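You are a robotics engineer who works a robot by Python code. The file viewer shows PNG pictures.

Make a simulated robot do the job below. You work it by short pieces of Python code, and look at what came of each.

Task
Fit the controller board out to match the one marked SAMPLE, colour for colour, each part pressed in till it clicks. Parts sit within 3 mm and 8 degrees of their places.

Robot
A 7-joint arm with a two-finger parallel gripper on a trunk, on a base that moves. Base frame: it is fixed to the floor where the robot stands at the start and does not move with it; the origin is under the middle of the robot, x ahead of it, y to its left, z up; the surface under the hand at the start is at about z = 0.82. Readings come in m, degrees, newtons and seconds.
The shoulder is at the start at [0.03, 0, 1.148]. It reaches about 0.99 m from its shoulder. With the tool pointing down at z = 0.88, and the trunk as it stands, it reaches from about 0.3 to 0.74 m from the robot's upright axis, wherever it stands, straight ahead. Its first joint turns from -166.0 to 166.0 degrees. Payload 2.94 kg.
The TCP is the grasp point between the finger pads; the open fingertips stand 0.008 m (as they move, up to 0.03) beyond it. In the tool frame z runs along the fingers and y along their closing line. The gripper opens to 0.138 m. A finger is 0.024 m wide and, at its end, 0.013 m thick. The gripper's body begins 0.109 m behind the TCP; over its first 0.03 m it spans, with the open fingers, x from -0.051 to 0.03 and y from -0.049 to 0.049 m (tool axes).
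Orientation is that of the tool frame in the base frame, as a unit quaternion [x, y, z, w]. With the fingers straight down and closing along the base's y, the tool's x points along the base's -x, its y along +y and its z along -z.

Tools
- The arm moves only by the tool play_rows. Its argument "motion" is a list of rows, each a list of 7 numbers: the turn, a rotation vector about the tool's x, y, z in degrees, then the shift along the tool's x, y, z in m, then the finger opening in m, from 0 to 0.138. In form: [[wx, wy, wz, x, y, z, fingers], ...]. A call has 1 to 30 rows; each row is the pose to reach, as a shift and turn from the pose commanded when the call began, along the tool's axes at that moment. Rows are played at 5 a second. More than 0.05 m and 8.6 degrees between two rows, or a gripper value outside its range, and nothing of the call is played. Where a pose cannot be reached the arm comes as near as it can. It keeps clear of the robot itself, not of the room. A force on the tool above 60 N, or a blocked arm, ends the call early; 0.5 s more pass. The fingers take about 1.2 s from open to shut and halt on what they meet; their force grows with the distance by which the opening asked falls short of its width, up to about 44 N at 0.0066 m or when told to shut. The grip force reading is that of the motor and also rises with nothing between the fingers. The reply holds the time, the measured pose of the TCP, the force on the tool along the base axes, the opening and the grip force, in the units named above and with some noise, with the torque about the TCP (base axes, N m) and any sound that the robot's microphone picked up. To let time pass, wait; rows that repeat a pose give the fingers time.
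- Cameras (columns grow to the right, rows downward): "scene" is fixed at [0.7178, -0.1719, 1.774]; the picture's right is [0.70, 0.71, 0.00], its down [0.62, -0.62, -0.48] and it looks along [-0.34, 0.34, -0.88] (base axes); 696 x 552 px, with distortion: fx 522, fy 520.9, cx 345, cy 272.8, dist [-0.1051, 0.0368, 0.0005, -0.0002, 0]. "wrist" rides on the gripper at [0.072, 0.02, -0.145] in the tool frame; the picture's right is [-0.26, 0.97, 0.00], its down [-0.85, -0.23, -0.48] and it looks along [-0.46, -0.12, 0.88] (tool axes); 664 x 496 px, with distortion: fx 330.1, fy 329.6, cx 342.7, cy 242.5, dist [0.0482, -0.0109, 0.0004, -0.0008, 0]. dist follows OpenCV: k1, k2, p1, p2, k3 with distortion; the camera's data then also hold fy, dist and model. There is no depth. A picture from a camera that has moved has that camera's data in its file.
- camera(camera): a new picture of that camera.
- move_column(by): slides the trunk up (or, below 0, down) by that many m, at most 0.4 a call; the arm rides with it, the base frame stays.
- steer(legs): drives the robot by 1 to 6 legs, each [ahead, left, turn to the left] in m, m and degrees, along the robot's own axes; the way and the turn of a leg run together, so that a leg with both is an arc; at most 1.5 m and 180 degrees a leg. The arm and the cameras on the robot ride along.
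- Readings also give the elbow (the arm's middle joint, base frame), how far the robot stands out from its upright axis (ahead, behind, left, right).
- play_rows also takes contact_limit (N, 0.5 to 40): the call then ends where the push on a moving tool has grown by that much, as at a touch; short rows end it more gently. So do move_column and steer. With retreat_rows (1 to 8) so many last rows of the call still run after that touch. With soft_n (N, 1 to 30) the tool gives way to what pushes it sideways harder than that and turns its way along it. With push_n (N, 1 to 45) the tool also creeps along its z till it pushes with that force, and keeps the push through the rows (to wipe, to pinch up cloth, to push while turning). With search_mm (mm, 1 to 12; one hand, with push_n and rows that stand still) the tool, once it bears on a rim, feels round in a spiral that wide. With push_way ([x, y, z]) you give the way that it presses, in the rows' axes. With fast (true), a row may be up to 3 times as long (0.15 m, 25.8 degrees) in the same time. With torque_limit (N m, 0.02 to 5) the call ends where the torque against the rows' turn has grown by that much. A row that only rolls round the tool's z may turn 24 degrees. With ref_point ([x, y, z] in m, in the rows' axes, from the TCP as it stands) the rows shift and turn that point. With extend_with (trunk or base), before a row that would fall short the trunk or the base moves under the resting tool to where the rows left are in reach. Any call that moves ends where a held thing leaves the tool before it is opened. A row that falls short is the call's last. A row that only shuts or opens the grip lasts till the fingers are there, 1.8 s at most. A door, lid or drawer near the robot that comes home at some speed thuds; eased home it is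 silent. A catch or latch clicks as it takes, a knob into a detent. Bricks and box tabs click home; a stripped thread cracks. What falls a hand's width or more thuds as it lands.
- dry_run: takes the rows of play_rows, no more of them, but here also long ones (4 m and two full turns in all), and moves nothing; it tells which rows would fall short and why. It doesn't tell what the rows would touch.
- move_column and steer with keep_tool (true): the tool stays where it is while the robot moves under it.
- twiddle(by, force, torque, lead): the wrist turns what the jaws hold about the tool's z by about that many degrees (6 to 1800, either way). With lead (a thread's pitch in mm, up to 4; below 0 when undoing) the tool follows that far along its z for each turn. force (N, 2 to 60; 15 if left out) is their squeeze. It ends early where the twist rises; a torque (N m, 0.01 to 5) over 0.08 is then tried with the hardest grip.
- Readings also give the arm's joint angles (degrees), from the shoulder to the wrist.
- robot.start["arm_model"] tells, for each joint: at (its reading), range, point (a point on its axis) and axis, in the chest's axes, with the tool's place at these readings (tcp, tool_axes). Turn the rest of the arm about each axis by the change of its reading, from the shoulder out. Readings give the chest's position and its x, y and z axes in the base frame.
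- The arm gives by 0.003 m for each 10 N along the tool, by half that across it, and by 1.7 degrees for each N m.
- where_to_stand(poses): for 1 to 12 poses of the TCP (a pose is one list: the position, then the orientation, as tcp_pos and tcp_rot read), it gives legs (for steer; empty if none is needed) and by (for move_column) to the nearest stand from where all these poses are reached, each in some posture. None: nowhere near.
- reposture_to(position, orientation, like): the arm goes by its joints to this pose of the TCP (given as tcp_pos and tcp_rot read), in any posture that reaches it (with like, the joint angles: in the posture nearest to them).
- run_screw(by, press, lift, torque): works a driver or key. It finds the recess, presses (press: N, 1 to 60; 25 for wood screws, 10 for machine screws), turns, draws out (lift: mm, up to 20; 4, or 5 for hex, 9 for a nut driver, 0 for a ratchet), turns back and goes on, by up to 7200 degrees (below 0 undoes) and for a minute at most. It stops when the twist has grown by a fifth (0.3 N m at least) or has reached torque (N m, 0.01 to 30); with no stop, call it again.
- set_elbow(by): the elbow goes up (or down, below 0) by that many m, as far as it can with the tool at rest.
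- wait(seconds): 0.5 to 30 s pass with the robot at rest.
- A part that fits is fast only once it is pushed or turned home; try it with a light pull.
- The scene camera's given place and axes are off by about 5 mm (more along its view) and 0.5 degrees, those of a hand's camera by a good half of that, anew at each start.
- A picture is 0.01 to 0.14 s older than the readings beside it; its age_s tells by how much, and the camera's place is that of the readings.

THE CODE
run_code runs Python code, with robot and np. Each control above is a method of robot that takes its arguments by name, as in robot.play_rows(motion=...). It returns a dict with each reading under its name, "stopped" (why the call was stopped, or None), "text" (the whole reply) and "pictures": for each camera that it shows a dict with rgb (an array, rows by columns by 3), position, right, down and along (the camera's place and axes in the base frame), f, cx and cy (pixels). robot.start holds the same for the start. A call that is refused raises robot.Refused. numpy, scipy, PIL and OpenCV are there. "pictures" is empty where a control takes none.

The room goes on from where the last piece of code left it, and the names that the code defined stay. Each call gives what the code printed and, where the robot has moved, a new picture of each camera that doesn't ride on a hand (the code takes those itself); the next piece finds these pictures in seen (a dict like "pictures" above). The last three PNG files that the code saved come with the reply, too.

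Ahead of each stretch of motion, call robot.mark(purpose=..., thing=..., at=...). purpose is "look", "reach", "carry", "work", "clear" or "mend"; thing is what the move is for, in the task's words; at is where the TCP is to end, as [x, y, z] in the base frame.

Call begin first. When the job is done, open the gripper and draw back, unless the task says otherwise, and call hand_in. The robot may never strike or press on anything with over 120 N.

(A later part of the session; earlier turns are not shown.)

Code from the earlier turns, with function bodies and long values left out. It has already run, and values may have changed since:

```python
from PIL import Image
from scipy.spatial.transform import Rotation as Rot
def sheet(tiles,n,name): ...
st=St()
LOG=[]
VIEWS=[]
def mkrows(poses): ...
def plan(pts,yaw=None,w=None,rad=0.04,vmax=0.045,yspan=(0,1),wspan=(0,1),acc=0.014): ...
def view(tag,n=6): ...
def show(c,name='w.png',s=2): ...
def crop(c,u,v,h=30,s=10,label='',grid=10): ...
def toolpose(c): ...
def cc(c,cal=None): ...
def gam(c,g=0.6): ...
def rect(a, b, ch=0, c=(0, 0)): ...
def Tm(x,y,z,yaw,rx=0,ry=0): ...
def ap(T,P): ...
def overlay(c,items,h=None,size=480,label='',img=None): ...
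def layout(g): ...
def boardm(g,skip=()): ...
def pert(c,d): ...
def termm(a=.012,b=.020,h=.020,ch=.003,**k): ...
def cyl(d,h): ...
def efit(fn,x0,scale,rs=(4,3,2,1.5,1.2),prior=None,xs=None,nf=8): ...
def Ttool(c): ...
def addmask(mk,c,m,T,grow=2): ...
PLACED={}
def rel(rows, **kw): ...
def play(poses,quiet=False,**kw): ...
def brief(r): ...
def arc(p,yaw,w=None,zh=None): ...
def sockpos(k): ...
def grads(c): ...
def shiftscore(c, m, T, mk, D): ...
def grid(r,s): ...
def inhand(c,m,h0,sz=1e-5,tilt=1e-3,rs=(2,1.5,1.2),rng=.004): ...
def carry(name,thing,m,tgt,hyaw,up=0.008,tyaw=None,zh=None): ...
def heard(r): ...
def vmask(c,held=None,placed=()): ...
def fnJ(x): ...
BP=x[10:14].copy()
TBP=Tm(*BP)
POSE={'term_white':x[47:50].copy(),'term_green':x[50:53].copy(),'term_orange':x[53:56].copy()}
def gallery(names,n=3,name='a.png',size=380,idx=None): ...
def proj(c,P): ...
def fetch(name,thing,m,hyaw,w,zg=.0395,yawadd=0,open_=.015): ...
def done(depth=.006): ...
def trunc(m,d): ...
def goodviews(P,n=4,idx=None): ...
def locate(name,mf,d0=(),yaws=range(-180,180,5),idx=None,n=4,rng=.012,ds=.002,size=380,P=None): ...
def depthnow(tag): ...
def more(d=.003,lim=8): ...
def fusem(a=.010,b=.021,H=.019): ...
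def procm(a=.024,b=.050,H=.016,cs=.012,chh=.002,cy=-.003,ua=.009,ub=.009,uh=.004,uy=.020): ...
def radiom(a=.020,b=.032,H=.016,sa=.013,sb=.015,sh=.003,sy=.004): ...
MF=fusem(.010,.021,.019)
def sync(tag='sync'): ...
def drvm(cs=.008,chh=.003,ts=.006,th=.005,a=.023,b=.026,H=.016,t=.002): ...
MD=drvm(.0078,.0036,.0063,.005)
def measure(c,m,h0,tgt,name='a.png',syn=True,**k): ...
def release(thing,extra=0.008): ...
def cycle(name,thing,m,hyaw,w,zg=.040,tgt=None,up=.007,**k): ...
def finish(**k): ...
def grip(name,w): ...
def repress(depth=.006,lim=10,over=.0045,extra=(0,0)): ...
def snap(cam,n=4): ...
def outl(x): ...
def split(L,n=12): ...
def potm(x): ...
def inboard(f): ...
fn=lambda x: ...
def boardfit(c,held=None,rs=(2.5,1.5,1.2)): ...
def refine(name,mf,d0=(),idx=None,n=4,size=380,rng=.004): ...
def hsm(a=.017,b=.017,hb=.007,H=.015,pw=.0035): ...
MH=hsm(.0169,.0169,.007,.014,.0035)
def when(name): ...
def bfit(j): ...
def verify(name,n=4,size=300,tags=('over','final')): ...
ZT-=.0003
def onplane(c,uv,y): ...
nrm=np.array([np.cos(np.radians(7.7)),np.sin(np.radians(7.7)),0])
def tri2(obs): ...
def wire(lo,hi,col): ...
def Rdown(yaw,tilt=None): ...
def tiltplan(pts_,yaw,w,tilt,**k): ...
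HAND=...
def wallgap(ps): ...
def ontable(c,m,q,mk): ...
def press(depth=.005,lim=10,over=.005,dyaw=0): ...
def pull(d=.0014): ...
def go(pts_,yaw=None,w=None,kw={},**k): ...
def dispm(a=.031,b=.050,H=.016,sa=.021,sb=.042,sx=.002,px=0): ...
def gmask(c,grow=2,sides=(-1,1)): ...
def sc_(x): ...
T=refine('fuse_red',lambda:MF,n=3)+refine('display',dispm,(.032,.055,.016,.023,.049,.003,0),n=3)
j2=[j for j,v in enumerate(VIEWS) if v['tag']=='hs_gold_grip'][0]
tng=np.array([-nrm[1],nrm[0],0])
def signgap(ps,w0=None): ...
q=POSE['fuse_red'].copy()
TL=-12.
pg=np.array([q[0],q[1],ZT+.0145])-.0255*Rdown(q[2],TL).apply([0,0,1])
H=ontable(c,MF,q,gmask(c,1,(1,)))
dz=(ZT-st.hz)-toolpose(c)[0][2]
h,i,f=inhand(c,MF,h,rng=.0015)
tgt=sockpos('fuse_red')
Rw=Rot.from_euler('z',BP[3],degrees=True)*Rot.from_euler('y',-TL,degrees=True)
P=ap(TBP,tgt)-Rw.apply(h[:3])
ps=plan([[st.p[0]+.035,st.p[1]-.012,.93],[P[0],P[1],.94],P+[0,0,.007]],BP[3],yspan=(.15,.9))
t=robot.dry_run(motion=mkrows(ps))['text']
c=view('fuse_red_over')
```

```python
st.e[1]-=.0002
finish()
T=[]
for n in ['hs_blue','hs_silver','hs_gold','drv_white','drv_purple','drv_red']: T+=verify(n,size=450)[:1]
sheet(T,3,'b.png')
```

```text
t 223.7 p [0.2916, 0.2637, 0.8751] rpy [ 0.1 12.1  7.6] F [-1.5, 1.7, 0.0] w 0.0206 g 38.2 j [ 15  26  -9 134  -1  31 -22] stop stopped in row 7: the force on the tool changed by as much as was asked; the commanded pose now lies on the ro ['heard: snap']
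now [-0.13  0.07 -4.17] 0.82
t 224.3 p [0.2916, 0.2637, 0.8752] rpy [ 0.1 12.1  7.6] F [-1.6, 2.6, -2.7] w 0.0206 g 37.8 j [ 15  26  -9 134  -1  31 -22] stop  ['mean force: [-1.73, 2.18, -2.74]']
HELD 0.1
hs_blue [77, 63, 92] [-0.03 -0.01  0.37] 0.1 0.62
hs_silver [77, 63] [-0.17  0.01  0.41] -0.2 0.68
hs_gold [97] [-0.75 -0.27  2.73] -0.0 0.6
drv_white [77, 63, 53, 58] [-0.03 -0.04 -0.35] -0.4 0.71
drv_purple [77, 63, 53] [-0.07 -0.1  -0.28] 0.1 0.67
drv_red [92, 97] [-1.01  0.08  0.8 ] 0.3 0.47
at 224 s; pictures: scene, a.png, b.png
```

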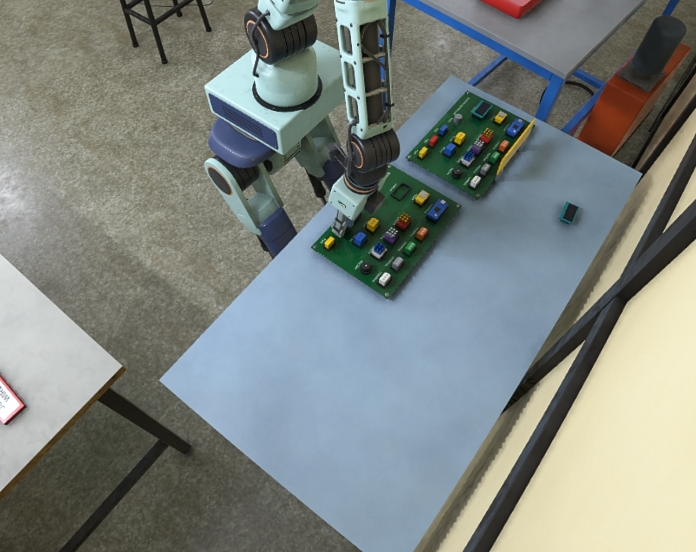

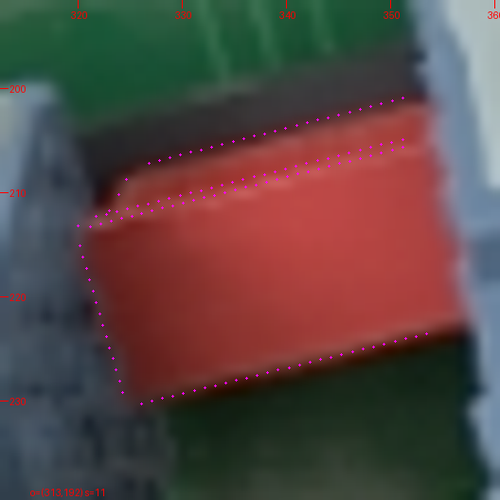

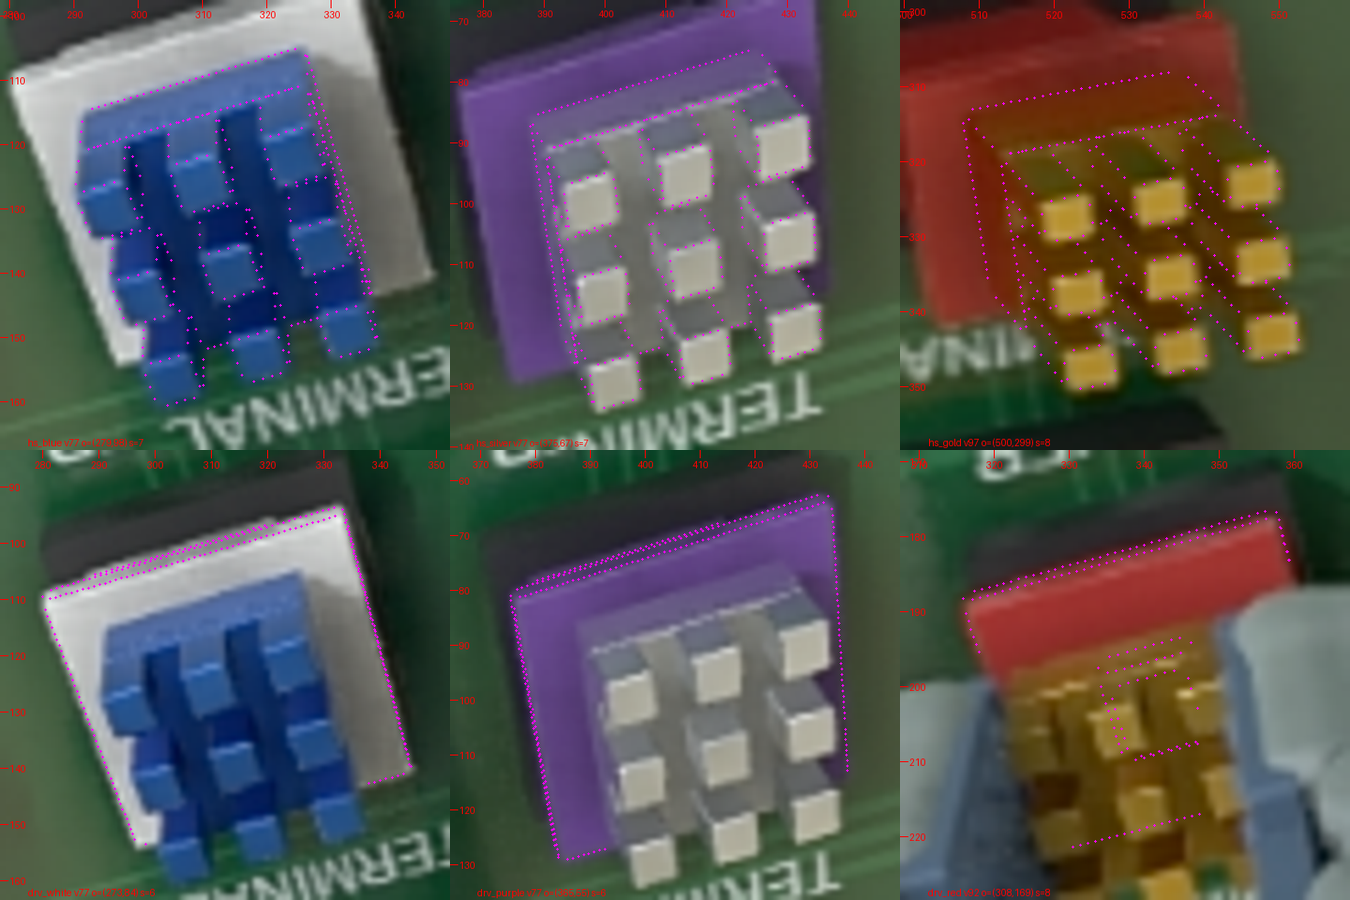

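```python
def release(thing,extra=0.008):
    robot.mark(purpose='clear',thing=thing,at=[float(v) for v in st.p]); F=np.array(st.last.get('mean force',[0,0,0])); p=st.p+F*[.00015,.00015,.00035]
    r=play([(p,st.yaw,st.w),(p,st.yaw,st.last['width']+extra)]); view('released',3); assert not heard(r),heard(r); return r
done(); release('red fuse')
tgt=sockpos('drv_red')+[0,0,.016]; pg=ap(TBP,sockpos('drv_red')+[0,0,.0125+.035])
robot.mark(purpose='mend',thing='gold heat sink',at=[float(v) for v in pg])
ps=plan([[st.p[0],st.p[1],.925],[pg[0],pg[1],.925],pg],BP[3],.030,rad=.03); n=len(ps)
ps=[(p,Rdown(y,TL*(1-np.clip((i-1)/(n-4),0,1))),w) for i,(p,y,w) in enumerate(ps)]
print([(p.round(3).tolist(),round((R*Rot.from_quat([0,1,0,0]).inv()).as_euler('xyz',degrees=True)[1],1)) for p,R,w in ps])
r=play(ps); st.tilt=0.
c=view('hs_gold_pre2',5); b,ib,fb=boardfit(c); st.p=toolpose(c)[0]-b[:3]; print('true-goal',((st.p-pg)*1000).round(2),ib['good'])
for n_,m,T in [('sink',MH,PLACED['hs_gold'][1]),('driver',dict(prisms=trunc(MD,.005)['prisms'][:2],occ=[(rect(.018,.018),.016,.033)]),PLACED['drv_red'][1])]:
    fn=lambda x:[(fb[0],m,fb[2]@T@Tm(*x),gmask(c,1)),(bfit(97)[0],m,bfit(97)[2]@T@Tm(*x),gmask(VIEWS[97]))]
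    x,i=efit(fn,[0,0,.001,0],[.002,.002,.003,2],rs=(2.5,1.5,1.2)); print(n_,(x[:3]*1000).round(2),x[3].round(1),i['good'])
crop(gam(c,.75),340,215,50,8).save('a.png')
```

```text
t 225.0 p [0.2929, 0.2643, 0.8754] rpy [-0.1 12.2  7.6] F [0.1, 0.4, -0.6] w 0.0285 g 0.0 j [ 14  26  -9 134  -1  31 -22] stop  []
[([0.292, 0.265, 0.881], np.float64(12.0)), ([0.292, 0.265, 0.901], np.float64(12.0)), ([0.303, 0.28, 0.924], np.float64(9.0)), ([0.327, 0.313, 0.925], np.float64(6.0)), ([0.352, 0.346, 0.925], np.float64(3.0)), ([0.368, 0.367, 0.913], np.float64(0.0)), ([0.369, 0.368, 0.893], np.float64(0.0)), ([0.369, 0.368, 0.886], np.float64(0.0))]
t 227.0 p [0.3689, 0.3678, 0.8851] rpy [0.1 0.1 7.7] F [0.6, 0.1, 0.5] w 0.0285 g 0.1 j [  4  24  -3 133   3  24 -10] stop  []
true-goal [-1.13 -0.33 -0.36] 0.76
sink [-0.07  0.13  1.77] 0.1 0.65
driver [-0.23  0.27  1.2 ] 0.7 0.47
at 227 s; pictures: scene, a.png
```

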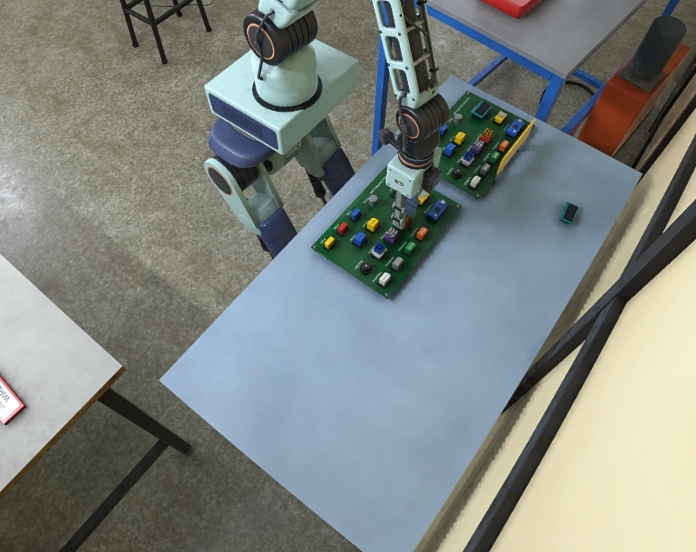

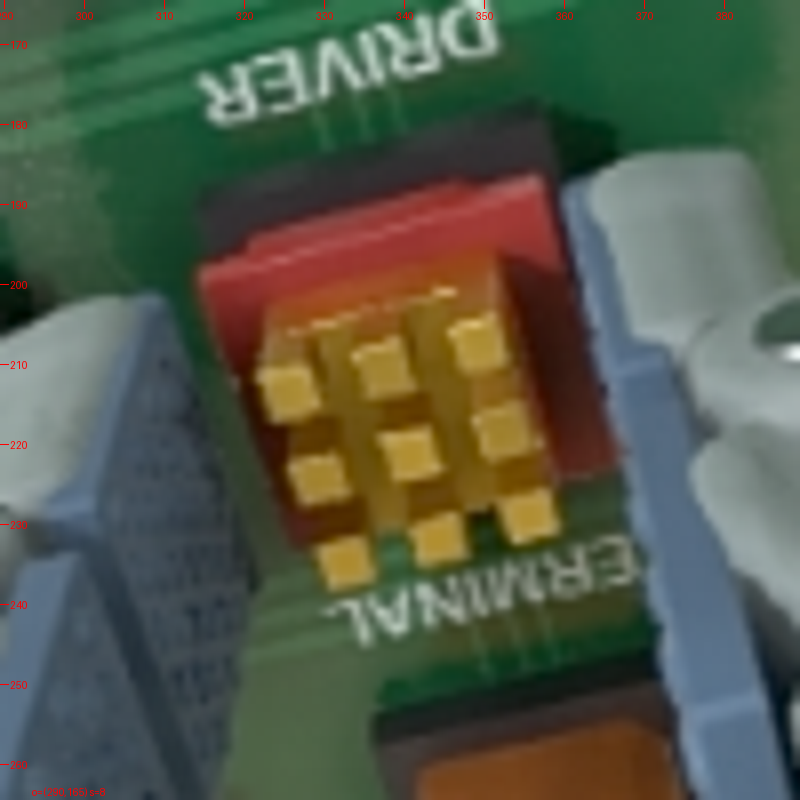

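```python
r=play([(st.p,st.yaw,.007)])
c=view('hs_gold_grip2',3); b,ib,fb=boardfit(c); p=toolpose(c)[0]-b[:3]; print((p-st.p)*1000)
h=np.array([.001,.0002,(BP[2]+.0128)-p[2],0,0,0]); st.cur=('hs_gold','gold heat sink',MH,tgt)
st.e,st.ang,st.h=measure(c,MH,h,tgt,rng=.001); st.rim=st.p-[0,0,st.e[2]]
robot.mark(purpose='mend',thing='red driver with the gold heat sink',at=[float(v) for v in st.p-[0,0,.0015]])
r=play([(st.p-[0,0,z],st.yaw,st.w) for z in(.0015,.003,.0045,.0065)],contact_limit=10); depthnow('_in')
```

```text
t 227.8 p [0.3681, 0.3674, 0.886] rpy [ 0.1 -0.   7.7] F [-0.1, 0.1, 0.7] w 0.0173 g 40.3 j [  4  24  -3 133   3  24 -10] stop  ['mean force: [-0.14, 0.04, 0.33]']
[-0.20875809  0.02273161  1.00626781]
inhand [  1.41   0.22 -35.35] [-0.2 -0.  -0. ] 0.69 | board [ 0.82 -0.59  0.01] [-0.09 -0.   -0.03] 0.76 1446 | err [-0.02  0.13 -3.2 ] [ 0.07  0.14 -0.29] | true-cmd [-0.21  0.02  1.01]
t 229.2 p [0.368, 0.369, 0.8873] rpy [0.  0.3 7.5] F [-2.8, 0.7, 0.9] w 0.0173 g 40.2 j [  4  24  -3 132   3  24 -10] stop stopped in row 4: the force on the tool changed by as much as was asked; the commanded pose now lies on the ro []
now [ 0.29 -0.16 -4.33] 0.76
at 229 s; pictures: scene, a.png
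```

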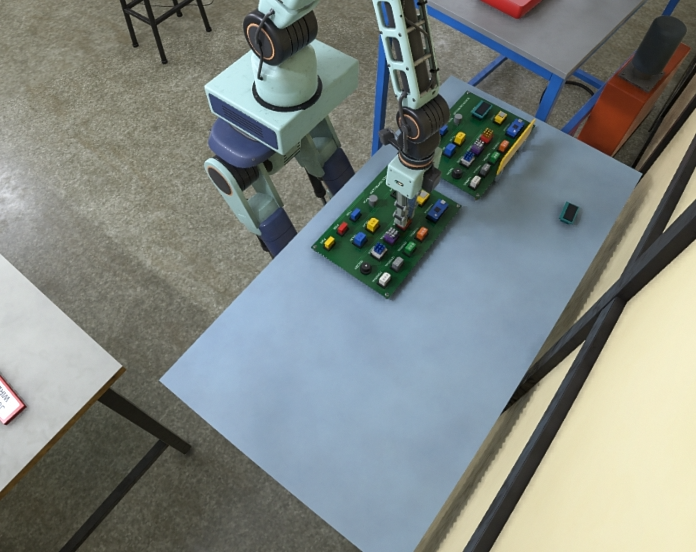

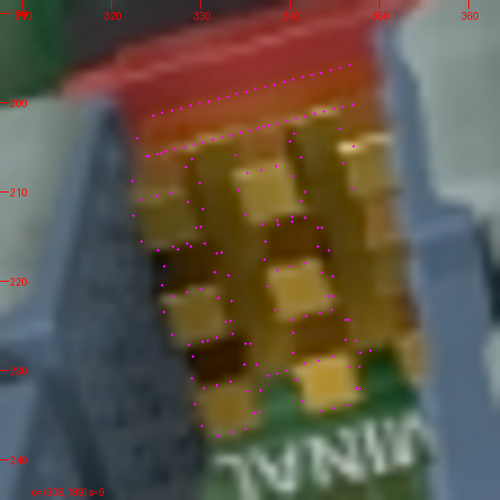

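```python
st.p[2]=st.rim[2]+st.e2[2]-.0007
robot.mark(purpose='mend',thing='red driver with the gold heat sink',at=[float(v) for v in st.p+[0,0,.0105]])
r=play([(st.p+[0,0,z],st.yaw,st.w) for z in(.0015,.004,.0075,.0105)])
c=view('hs_gold_over2'); st.e,st.ang,st.h=measure(c,MH,st.h,tgt,rng=.001)
mdd=dict(prisms=MD['prisms'][:2],occ=[(rect(.018,.018),.016,.033)])
hd,i,f=inhand(c,mdd,st.h-[0,0,.0165,0,0,0],rng=.0004); print((hd[:3]*1000).round(2),hd[3],i['good'])
sheet([overlay(f[0],[f[1:]],size=640,h=40,img=gam(c,.75)),crop(gam(c,.75),340,215,40,8)],2,'a.png')
```

```text
t 230.3 p [0.3699, 0.3677, 0.8976] rpy [0.1 0.1 7.6] F [0.3, 0.1, 0.5] w 0.0173 g 39.6 j [  4  22  -3 132   3  26 -10] stop  []
inhand [  1.19   0.27 -35.35] [ 0.44 -0.   -0.  ] 0.7 | board [-0.23 -0.46 -0.37] [0.01 0.03 0.1 ] 0.75 1453 | err [ 1.22 -0.3   6.67] [0.09 0.08 0.36] | true-cmd [ 1.6  -0.33  1.21]
[  1.86   0.51 -51.85] 1.2943686441970248 0.46
at 230 s; pictures: scene, a.png
```

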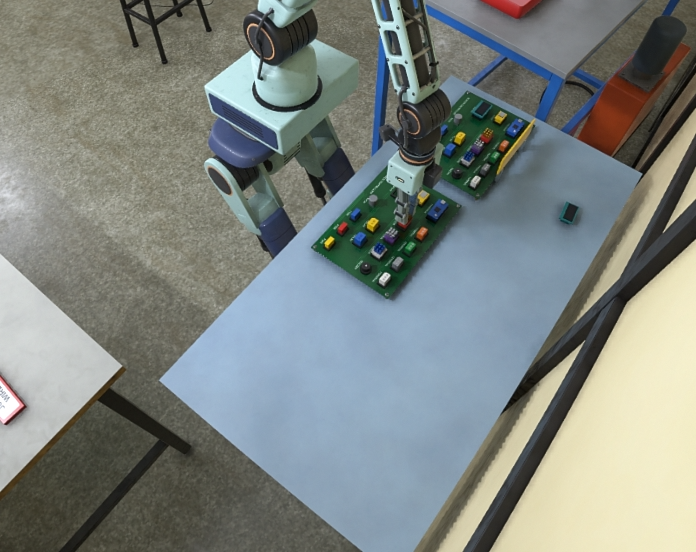

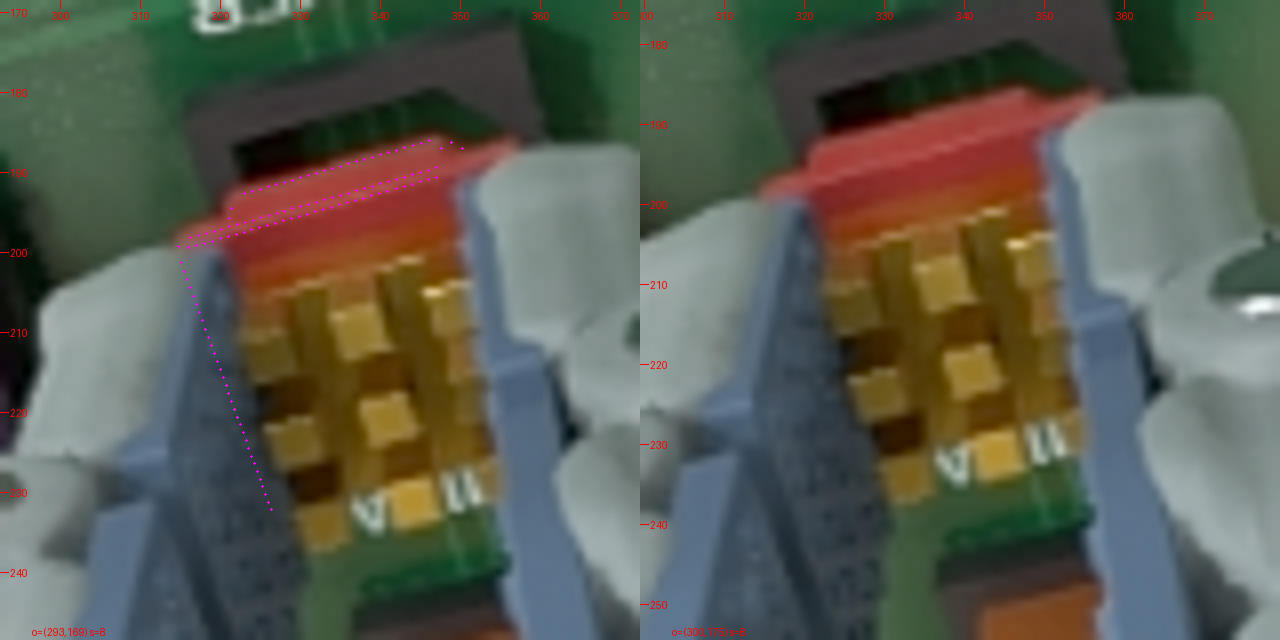

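```python
mk=gmask(c,1)
def pairfit(c,h):
    m=dict(prisms=[(p[0],p[1]-.0165,p[2]-.0165) for p in MD['prisms'][:2]]+MH['prisms']); k=cc(c); TT=Ttool(c); mk=gmask(c,0)
    x,i=efit(lambda x:[(k,m,TT@Tm(*x),mk)],h,[.003,.003,1e-5,2,1,3],rs=(2,1.5,1.2)); B=ap(Tm(*x),[0,0,-.0165]); print('pair',x.round(4),i['good'],'bottom',(B*1000).round(2)); return B
B=pairfit(c,st.h); e=st.e+Rot.from_euler('z',st.yaw,degrees=True).apply([B[0]-st.h[0],0,0])
r=play([(st.p-[e[0]*.5,e[1]*.5,.002],st.yaw,st.w),(st.p-[e[0],e[1],.004],st.yaw,st.w)])
c=view('hs_gold_over3'); st.e,st.ang,st.h=measure(c,MH,st.h,tgt,rng=.001); B=pairfit(c,st.h); crop(gam(c,.75),340,215,40,8).save('a.png')
```

```text
pair [ 0.0013  0.0003 -0.0353  0.4812 -0.0178 -0.7418] 0.65 bottom [  1.52   0.25 -51.85]
t 230.9 p [0.3677, 0.3671, 0.8926] rpy [0.1 0.1 7.6] F [-0.4, 0.2, 0.5] w 0.0173 g 39.9 j [  4  23  -3 133   3  25 -10] stop  []
inhand [  1.17   0.27 -35.35] [ 0.52 -0.   -0.  ] 0.75 | board [-0.27 -0.6  -0.01] [ 0.02 -0.07 -0.07] 0.75 1468 | err [-0.23 -0.65  1.81] [0.09 0.12 0.42] | true-cmd [ 0.06 -0.52 -0.86]
pair [ 0.0013  0.0002 -0.0353  0.5223 -0.0664 -1.0109] 0.68 bottom [  1.6    0.22 -51.84]
at 231 s; pictures: scene, a.png
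```

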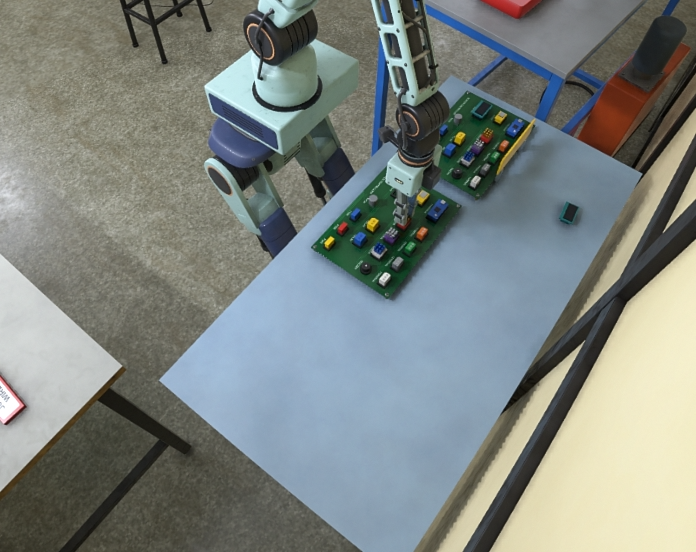

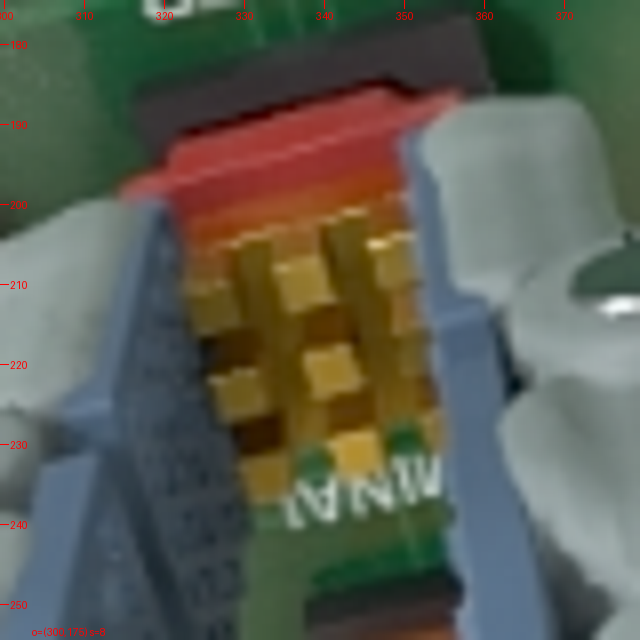

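```python
st.e=TBP[:3,:3]@np.array([0.0,-.00055,st.e[2]]); st.cur=('hs_gold','red driver with the gold heat sink',MH,tgt)
r=press(over=.0055)
if st.snap: r=pull(.0012)
```

```text
t 232.4 p [0.368, 0.3676, 0.8869] rpy [0.1 0.1 7.6] F [1.1, -0.1, 0.4] w 0.0173 g 39.8 j [  4  24  -3 133   3  24 -10] stop stopped in row 5: the force on the tool changed by as much as was asked; the commanded pose now lies on the ro ['heard: snap']
now [-0.46 -0.02 -3.99] 0.78
t 233.1 p [0.368, 0.3676, 0.8869] rpy [0.1 0.2 7.6] F [-0.1, 0.0, -3.6] w 0.0173 g 40.0 j [  4  24  -3 133   3  24 -10] stop  ['mean force: [0.4, 0.41, -2.93]']
HELD 0.0
at 233 s; pictures: scene, a.png
```

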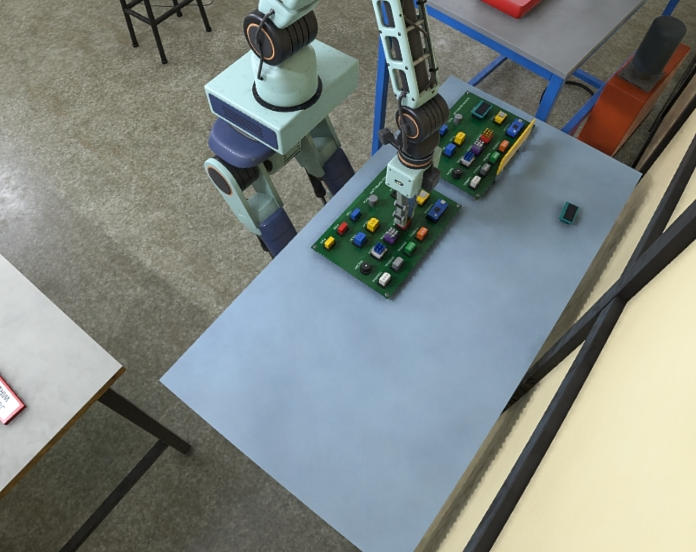

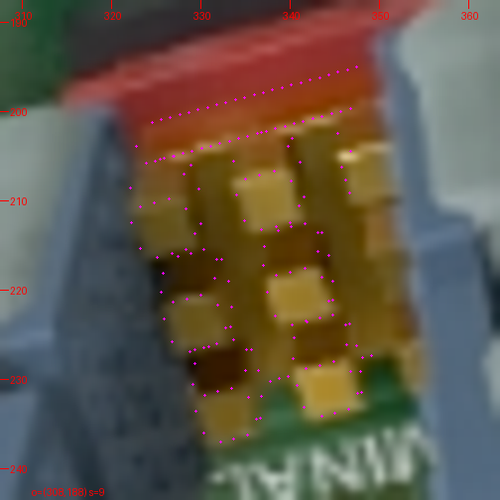

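```python
release('gold heat sink')
MDI=dispm(.032,.0545,.016,.0228,.0478,.003,0); ZH=.945
c=cycle('display','teal display',MDI,-90,.032,zg=.038,up=.0065)
```

```text
t 233.8 p [0.3681, 0.3676, 0.887] rpy [0.  0.2 7.6] F [-0.1, -0.1, -0.3] w 0.0251 g 0.0 j [  4  24  -3 133   3  24 -10] stop  []
t 237.7 p [0.6119, 0.6615, 0.8612] rpy [  0.   -0.3 104.8] F [-0.4, 0.0, 0.0] w 0.0462 g 0.0 j [-11  66  18  54 -18  62 -70] stop  []
pre [ -0.4    3.15 -38.  ] -90.5 0.33
Traceback (most recent call last):
  File "code85", line 4, in <module>
    c=cycle('display','teal display',MDI,-90,.032,zg=.038,up=.0065)
  File "code39", line 3, in cycle
    fetch(name,thing,m,hyaw,w,zg=zg,**k); Image.open('g.png').save('/tmp/pre.png')
    ~~~~~^^^^^^^^^^^^^^^^^^^^^^^^^^^^^^^
  File "code25", line 12, in fetch
    assert i['good']>.5 and abs(h[0])<.0035 and abs(h[1])<.0035
           ^^^^^^^^^^^^^^^^^^^^^^^^^^^^^^^^^^^^^^^^^^^^^^^^^^^^
AssertionError
at 238 s; pictures: scene, g.png
```

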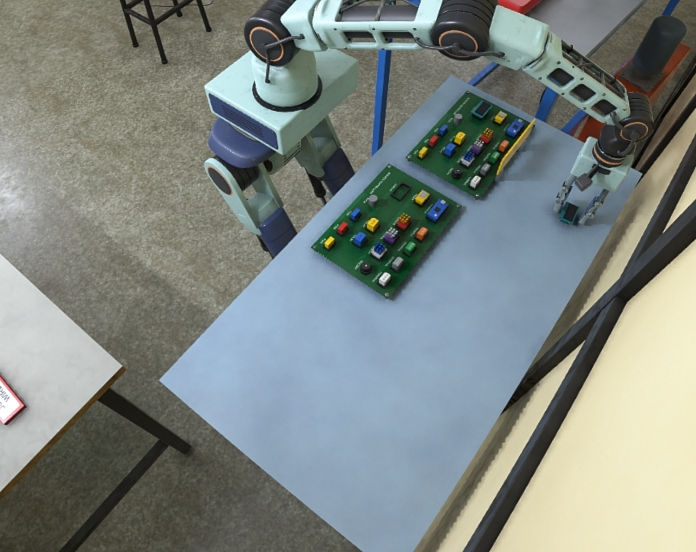

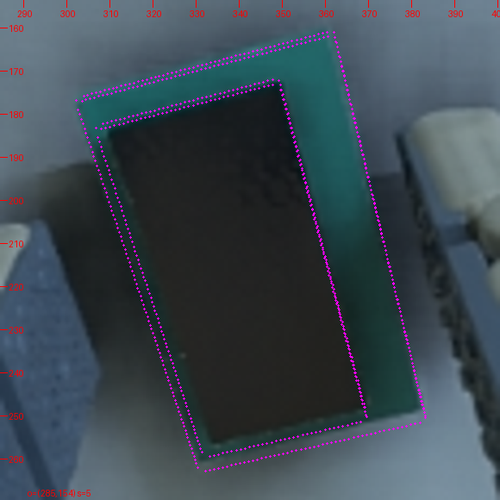

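```python
c=VIEWS[-1]; print((toolpose(c)[0]-st.p)*1000)
T=refine('display',dispm,(.032,.054,.016,.0228,.047,.003,0),n=4); sheet(T,4,'b.png')
H=ontable(c,MDI,POSE['display'],gmask(c,1,(1,)))
```

```text
[ 0.60107667 -0.30086436  2.65426489]
display [107, 90, 85, 23] yaw 14.7 dims [32.31 54.11 15.62 22.61 46.91  2.83  0.14] xy [[609.2, 660.6], [611.8, 660.8], [609.6, 661.3], [612.2, 662.8]] 0.66
[ -0.54   2.98 -40.66] [-90.55   0.19  -0.15] 0.42
at 238 s; pictures: b.png, a.png
```

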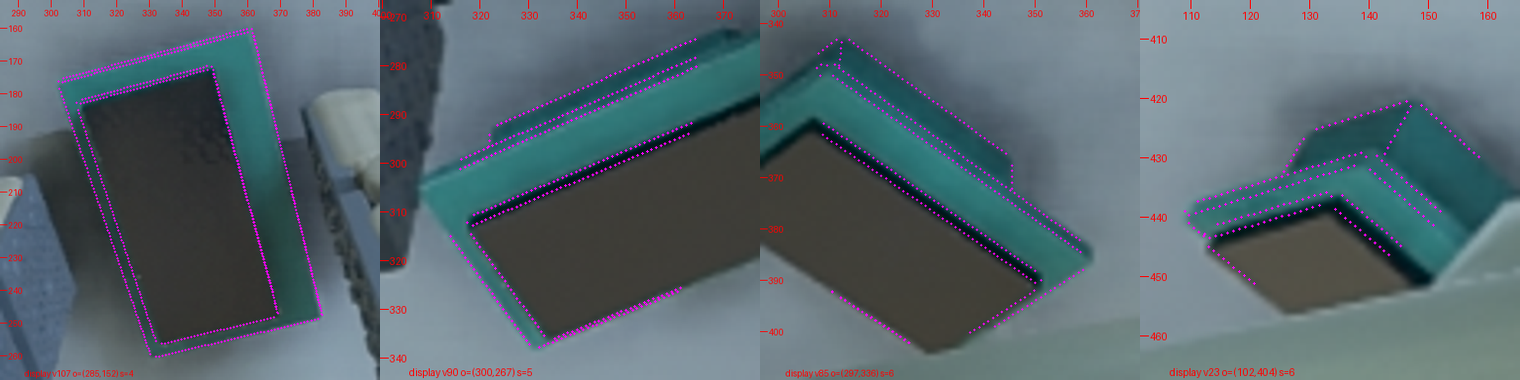

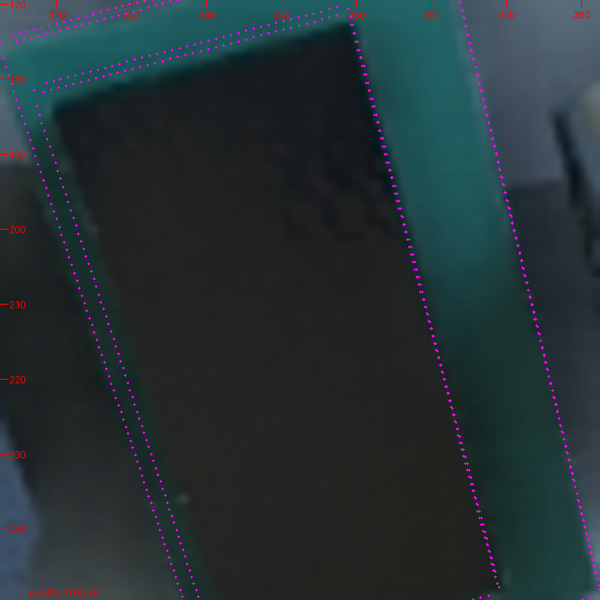

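```python
T=refine('display',dispm,(.032,.054,.016,.022,.046,.003,0),n=4)
MDI=dispm(.032,.054,.016,.022,.046,.003,0); H=ontable(c,MDI,POSE['display'],gmask(c,1,(1,)))
st.p[2]+=.0027
p=st.p+Rot.from_euler('z',st.yaw,degrees=True).apply([0,H[1,3]-.0003,-.002])
r=play([(p,st.yaw,.042),(p,st.yaw,.022)])
c=view('display_grip',4); pz=toolpose(c)[0][2]*.45+(c['tcp'][2]+.0004)*.3+st.p[2]*.25; st.hz=ZT-pz; st.p[2]=pz; print(st.hz)
c=carry('display','teal display',MDI,sockpos('display'),-90,up=.007); show(c)
print(inhand(c,MDI,st.h,sz=.003,tilt=2,rng=.0004)[0].round(4))
```

```text
display [107, 90, 85, 23] yaw 14.7 dims [32.31 54.1  15.62 22.61 46.91  2.83  0.13] xy [[609.2, 660.6], [611.8, 660.8], [609.6, 661.3], [612.1, 662.8]] 0.66
[ -0.27   2.94 -40.66] [-90.39   0.19  -0.15] 0.4
t 238.5 p [0.6092, 0.6617, 0.8594] rpy [  0.   -0.3 104.7] F [0.4, 0.0, 1.1] w 0.0312 g 39.0 j [-11  66  18  55 -18  62 -70] stop  []
-0.039119598841374614
at grip [  0.16   0.91 -39.12] -90.25 0.44
Traceback (most recent call last):
  File "code87", line 8, in <module>
    c=carry('display','teal display',MDI,sockpos('display'),-90,up=.007); show(c)
  File "code20", line 28, in carry
    assert i['good']>.5 and abs(h[1])<.0012 and abs(h[0])<.004
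           ^^^^^^^^^^^^^^^^^^^^^^^^^^^^^^^^^^^^^^^^^^^^^^^^^^^
AssertionError
at 239 s; pictures: scene, a.png, g.png
```

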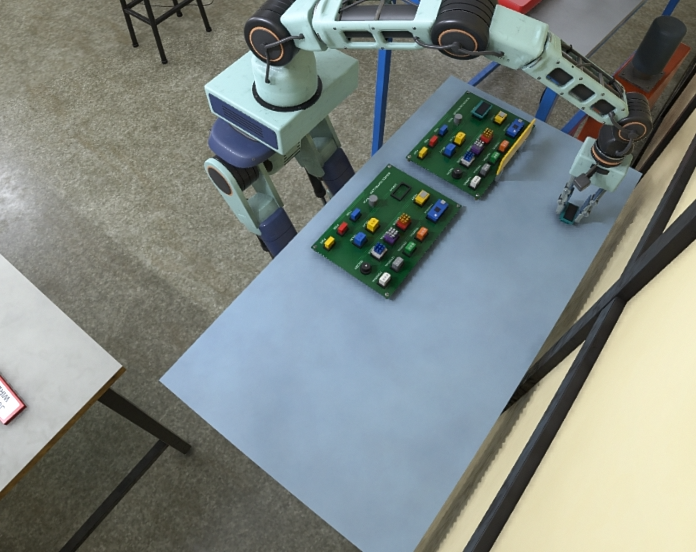

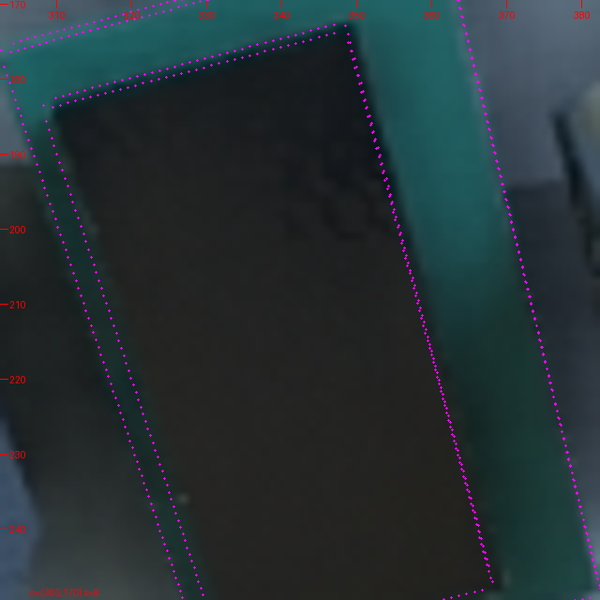

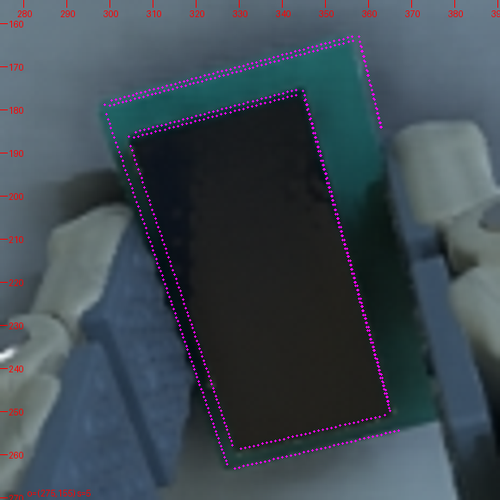

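```python
cg=VIEWS[-1]; cp=VIEWS[107]; VS=[(gam(cg,.55),st.hz),(gam(cp,.55),st.hz-.0019)]; MKs=[gmask(v,0,(1,)) for v,_ in VS]
def dm(a,b,sa,sb,sx,sy): return dict(prisms=[(rect(.020,.040,.004),0,.014),(rect(a,b),.014,.0157),(rect(sa,sb,0,(sx,sy)),.0157,.0177)])
fn=lambda x:[(cc(v),dm(*x[6:]),Ttool(v)@Tm(x[3*a],x[3*a+1],z,x[3*a+2]),MKs[a]) for a,(v,z) in enumerate(VS)]
x,i=efit(fn,[.0001,.0004,-90.2,-.0003,.003,-90.4,.032,.054,.021,.046,.002,0],[.002,.002,1]*2+[.002]*6,rs=(3,2,1.5,1.2)); print(x.round(4),i['good'])
sheet([overlay(f[0],[f[1:]],size=750) for f in fn(x)],2,'a.png'); XD=x
```

```text
[  0.0003  -0.     -89.9649   0.       0.0026 -89.8468   0.0318   0.054    0.0221   0.0465   0.002    0.0002] 0.66
at 239 s; pictures: a.png
```

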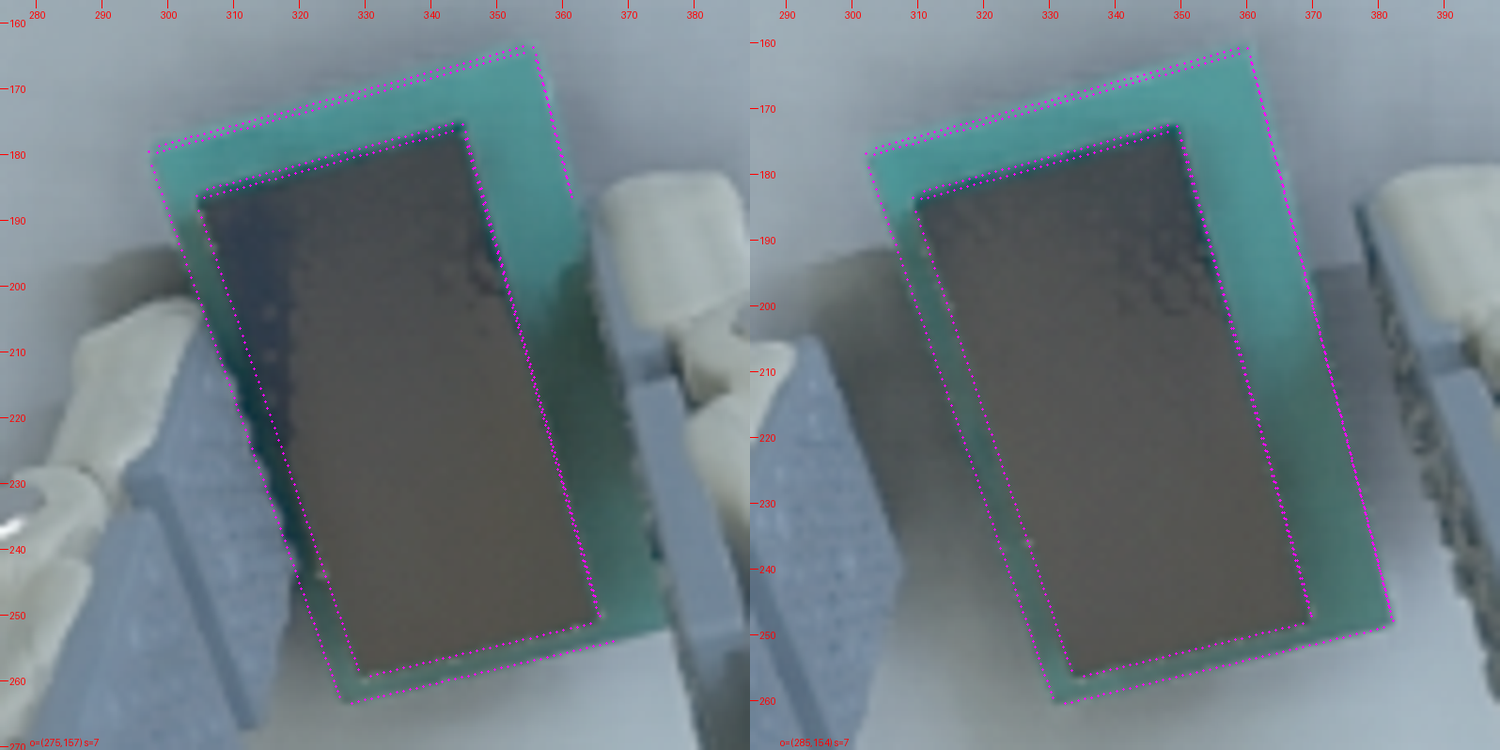

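```python
MDI=dm(.032,.054,.022,.0463,.002,0); h=np.array([XD[0],XD[1],st.hz,-90,0,0]); tgt=sockpos('display'); yaw=BP[3]+90
P=ap(TBP,tgt)-Rot.from_euler('z',yaw,degrees=True).apply(h[:3])
robot.mark(purpose='carry',thing='teal display',at=[float(v) for v in P])
arc(P+[0,0,.007],yaw); st.cur=('display','teal display',MDI,tgt)
c=view('display_over'); st.e,st.ang,st.h=measure(c,MDI,h,tgt,rng=.0008); show(c)
print(inhand(gam(c,.55),MDI,st.h,sz=.003,tilt=2,rng=.0004)[0].round(4))
```

```text
t 241.9 p [0.3041, 0.432, 0.8822] rpy [-0.1 -0.2 97.5] F [0.2, 0.4, -0.4] w 0.0312 g 38.9 j [  9  20  16 143 -16  19 -69] stop  []
inhand [ -0.03   0.05 -39.12] [-90.13  -0.    -0.  ] 0.55 | board [-2.42 -0.01  1.28] [0.07 0.02 0.06] 0.77 796 | err [-0.02 -0.41  4.76] [ 0.2   0.12 -0.13] | true-cmd [ 0.23 -0.25 -2.24]
[ -0.0004   0.0007  -0.0373 -89.9398   1.4931  -0.4117]
at 242 s; pictures: scene, a.png, w.png
```

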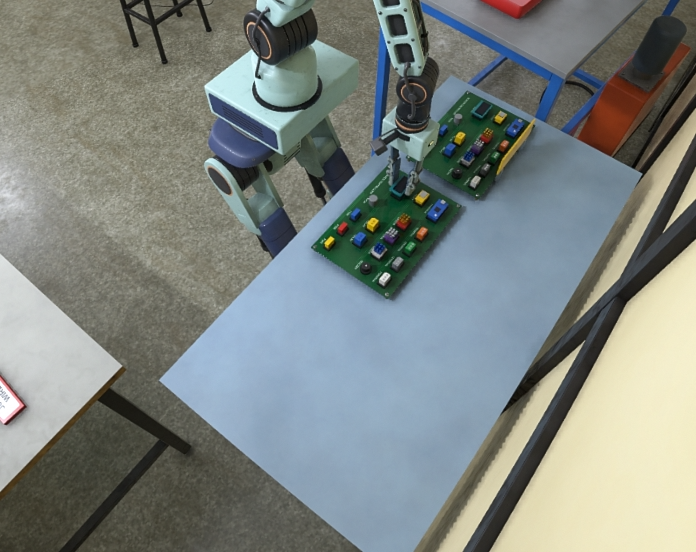

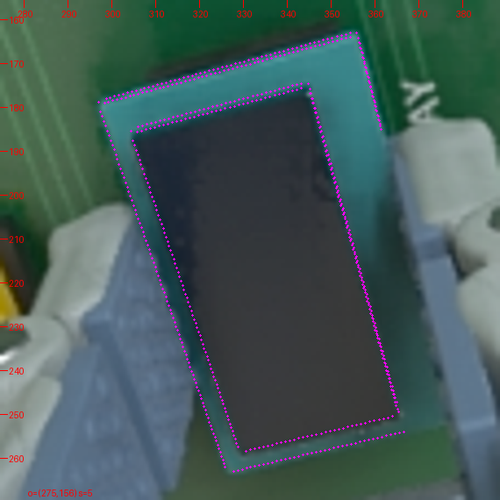

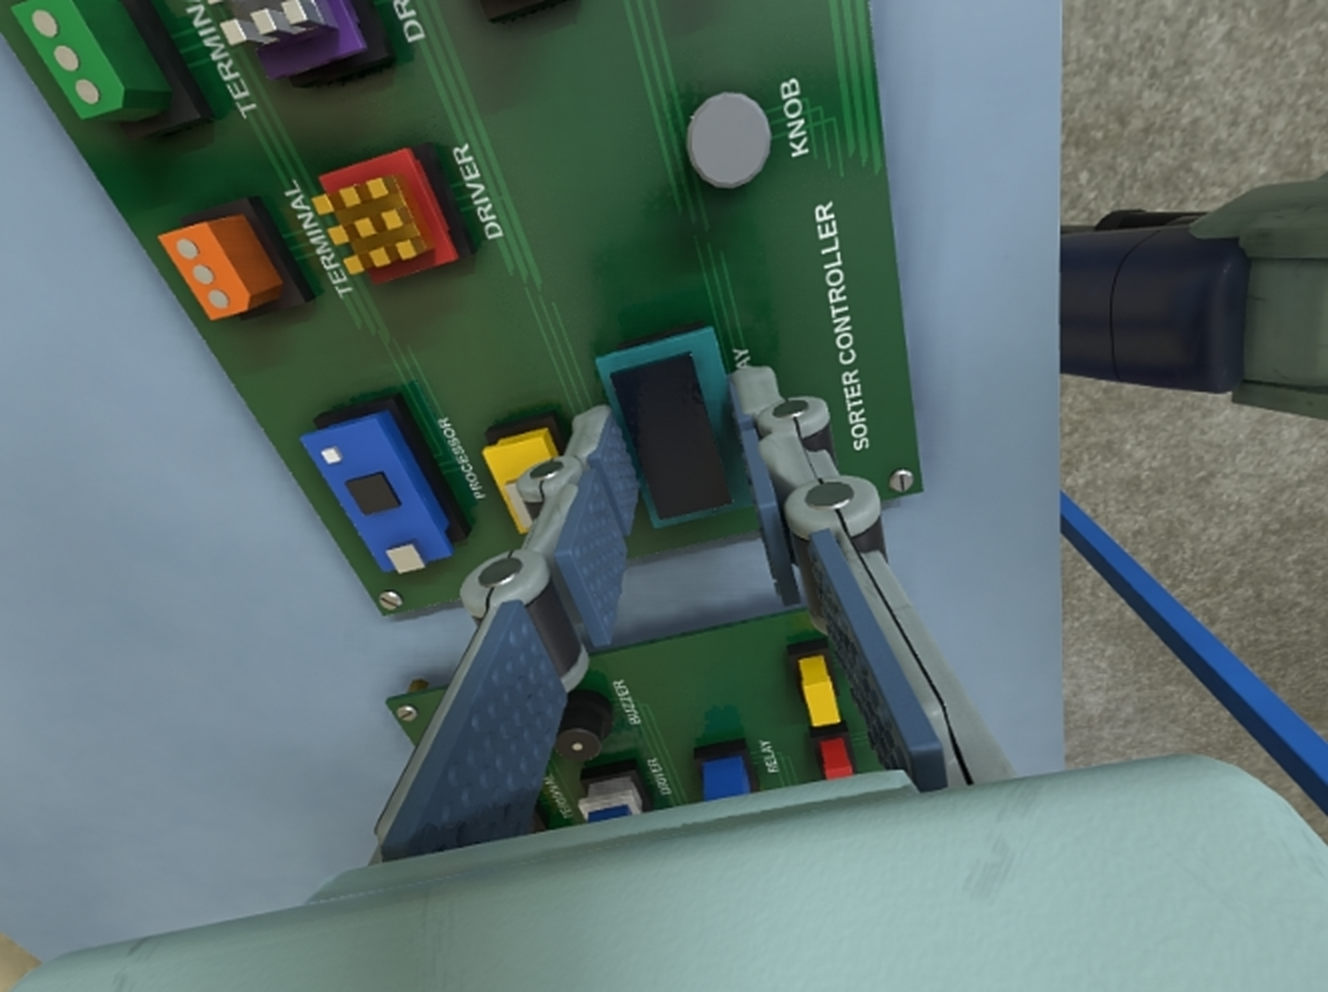

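```python
r=press()
if st.snap: r=pull(.0013)
```

```text
t 244.1 p [0.305, 0.4333, 0.8721] rpy [-0.1 -0.2 97.5] F [0.7, 0.3, 0.1] w 0.0312 g 38.9 j [  7  22  14 143 -18  17 -67] stop stopped in row 7: the force on the tool changed by as much as was asked; the commanded pose now lies on the ro ['heard: snap']
now [ 0.17  0.22 -5.74] 0.75
t 244.7 p [0.305, 0.4333, 0.8721] rpy [-0.1 -0.2 97.5] F [0.0, 0.4, -2.8] w 0.0312 g 38.8 j [  7  22  14 143 -18  17 -67] stop  ['mean force: [-0.02, -0.32, -3.1]']
HELD 0.0
at 245 s; pictures: scene, a.png
```

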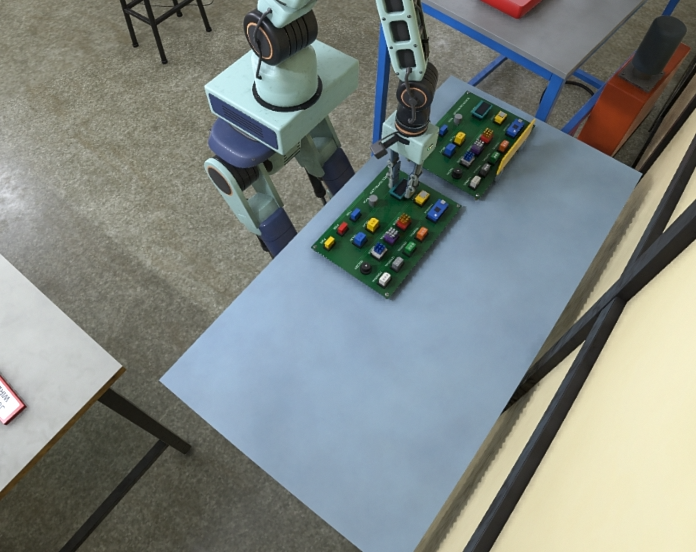

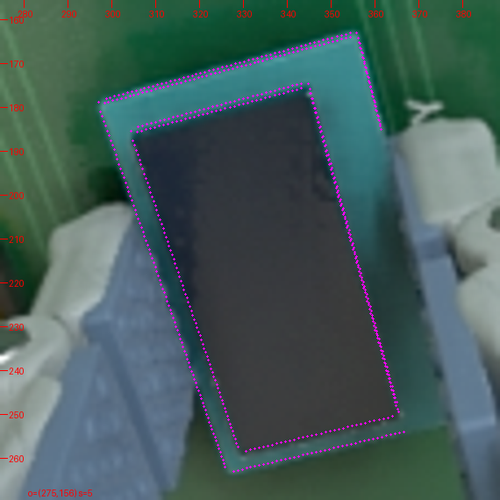

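```python
done(); release('teal display')
robot.mark(purpose='clear',thing='controller board',at=[0.50,0.30,0.99])
go([[st.p[0],st.p[1],.96],[0.50,0.30,0.99]],w=.06,wspan=(.2,.9))
c=view('final',8); show(c)
T=[]
for n in PLACED: T+=verify(n,n=5,size=300)[:1]
sheet(T,5,'b.png')
S=snap('scene',8); Image.fromarray(S['rgb']).crop((300,80,550,310)).resize((1250,1150),Image.LANCZOS).save('c.png')
print([(l[2]['time'],heard(l[2])) for l in LOG if heard(l[2])][-6:])
```

```text
t 245.4 p [0.3052, 0.4333, 0.8721] rpy [-0.1 -0.2 97.5] F [0.2, 0.1, 0.2] w 0.0394 g 0.0 j [  7  22  14 143 -18  17 -67] stop  []
t 247.8 p [0.5001, 0.3021, 0.9879] rpy [-0.  -0.2 97.7] F [-0.3, 0.2, -0.2] w 0.0603 g 0.1 j [ 28  27  16 103  -9  51 -98] stop  []
buzzer [53, 77, 58, 13, 9] [-0.01 -0.03 -0.32] -0.5 0.5
term_white [53, 58, 77, 13, 48] [-0.04 -0.02  0.11] -0.2 0.71
term_green [109, 17, 77, 63, 32] [-0.06 -0.03  0.15] -0.5 0.71
term_orange [22, 82, 32, 109, 77] [-0.11 -0.01  0.29] -0.3 0.75
proc [87, 77, 82, 109, 97] [-0.08 -0.01  0.14] 0.3 0.66
drv_white [77, 63, 53, 58, 104] [-0.05 -0.05 -0.33] -0.4 0.68
drv_purple [77, 63, 53, 112] [-0.   -0.08 -0.43] 0.1 0.64
relay_yellow [63, 104, 53, 58, 112] [-0.07 -0.06  0.04] 0.2 0.73
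fuse_blue [104, 70, 53, 58, 87] [-0.1  -0.05  0.08] 0.0 0.58
fuse_yellow [58, 104, 70] [-0.1  -0.07  0.03] -0.4 0.58
hs_silver [77, 63, 112] [-0.12  0.03  0.3 ] -0.2 0.67
hs_blue [77, 63, 104, 112] [-0.07 -0.    0.45] 0.2 0.63
knob [82, 109, 70, 87, 112] [-0.    0.05 -0.4 ] 0.1 0.78
relay_blue [75, 104, 112] [-0.04 -0.04  0.13] 0.0 0.78
term_grey [104, 112] [-0.19 -0.16  0.32] -0.5 0.82
radio [87, 104, 112] [-0.46 -0.06  0.58] -0.1 0.55
drv_red [109, 97, 112] [-0.28 -0.08 -0.92] 0.7 0.43
hs_gold [109, 112] [-0.06 -0.03  0.38] -0.1 0.73
fuse_red [104, 112] [-0.13 -0.07  0.01] -0.4 0.55
display [112] [ 0.34 -0.85  1.28] 0.1 0.63
[(202.5, ['heard: snap']), (213.3, ['heard: snap']), (214.6, ['heard: pop']), (223.7, ['heard: snap']), (232.4, ['heard: snap']), (244.1, ['heard: snap'])]
at 248 s; pictures: scene, w.png, b.png, c.png
```

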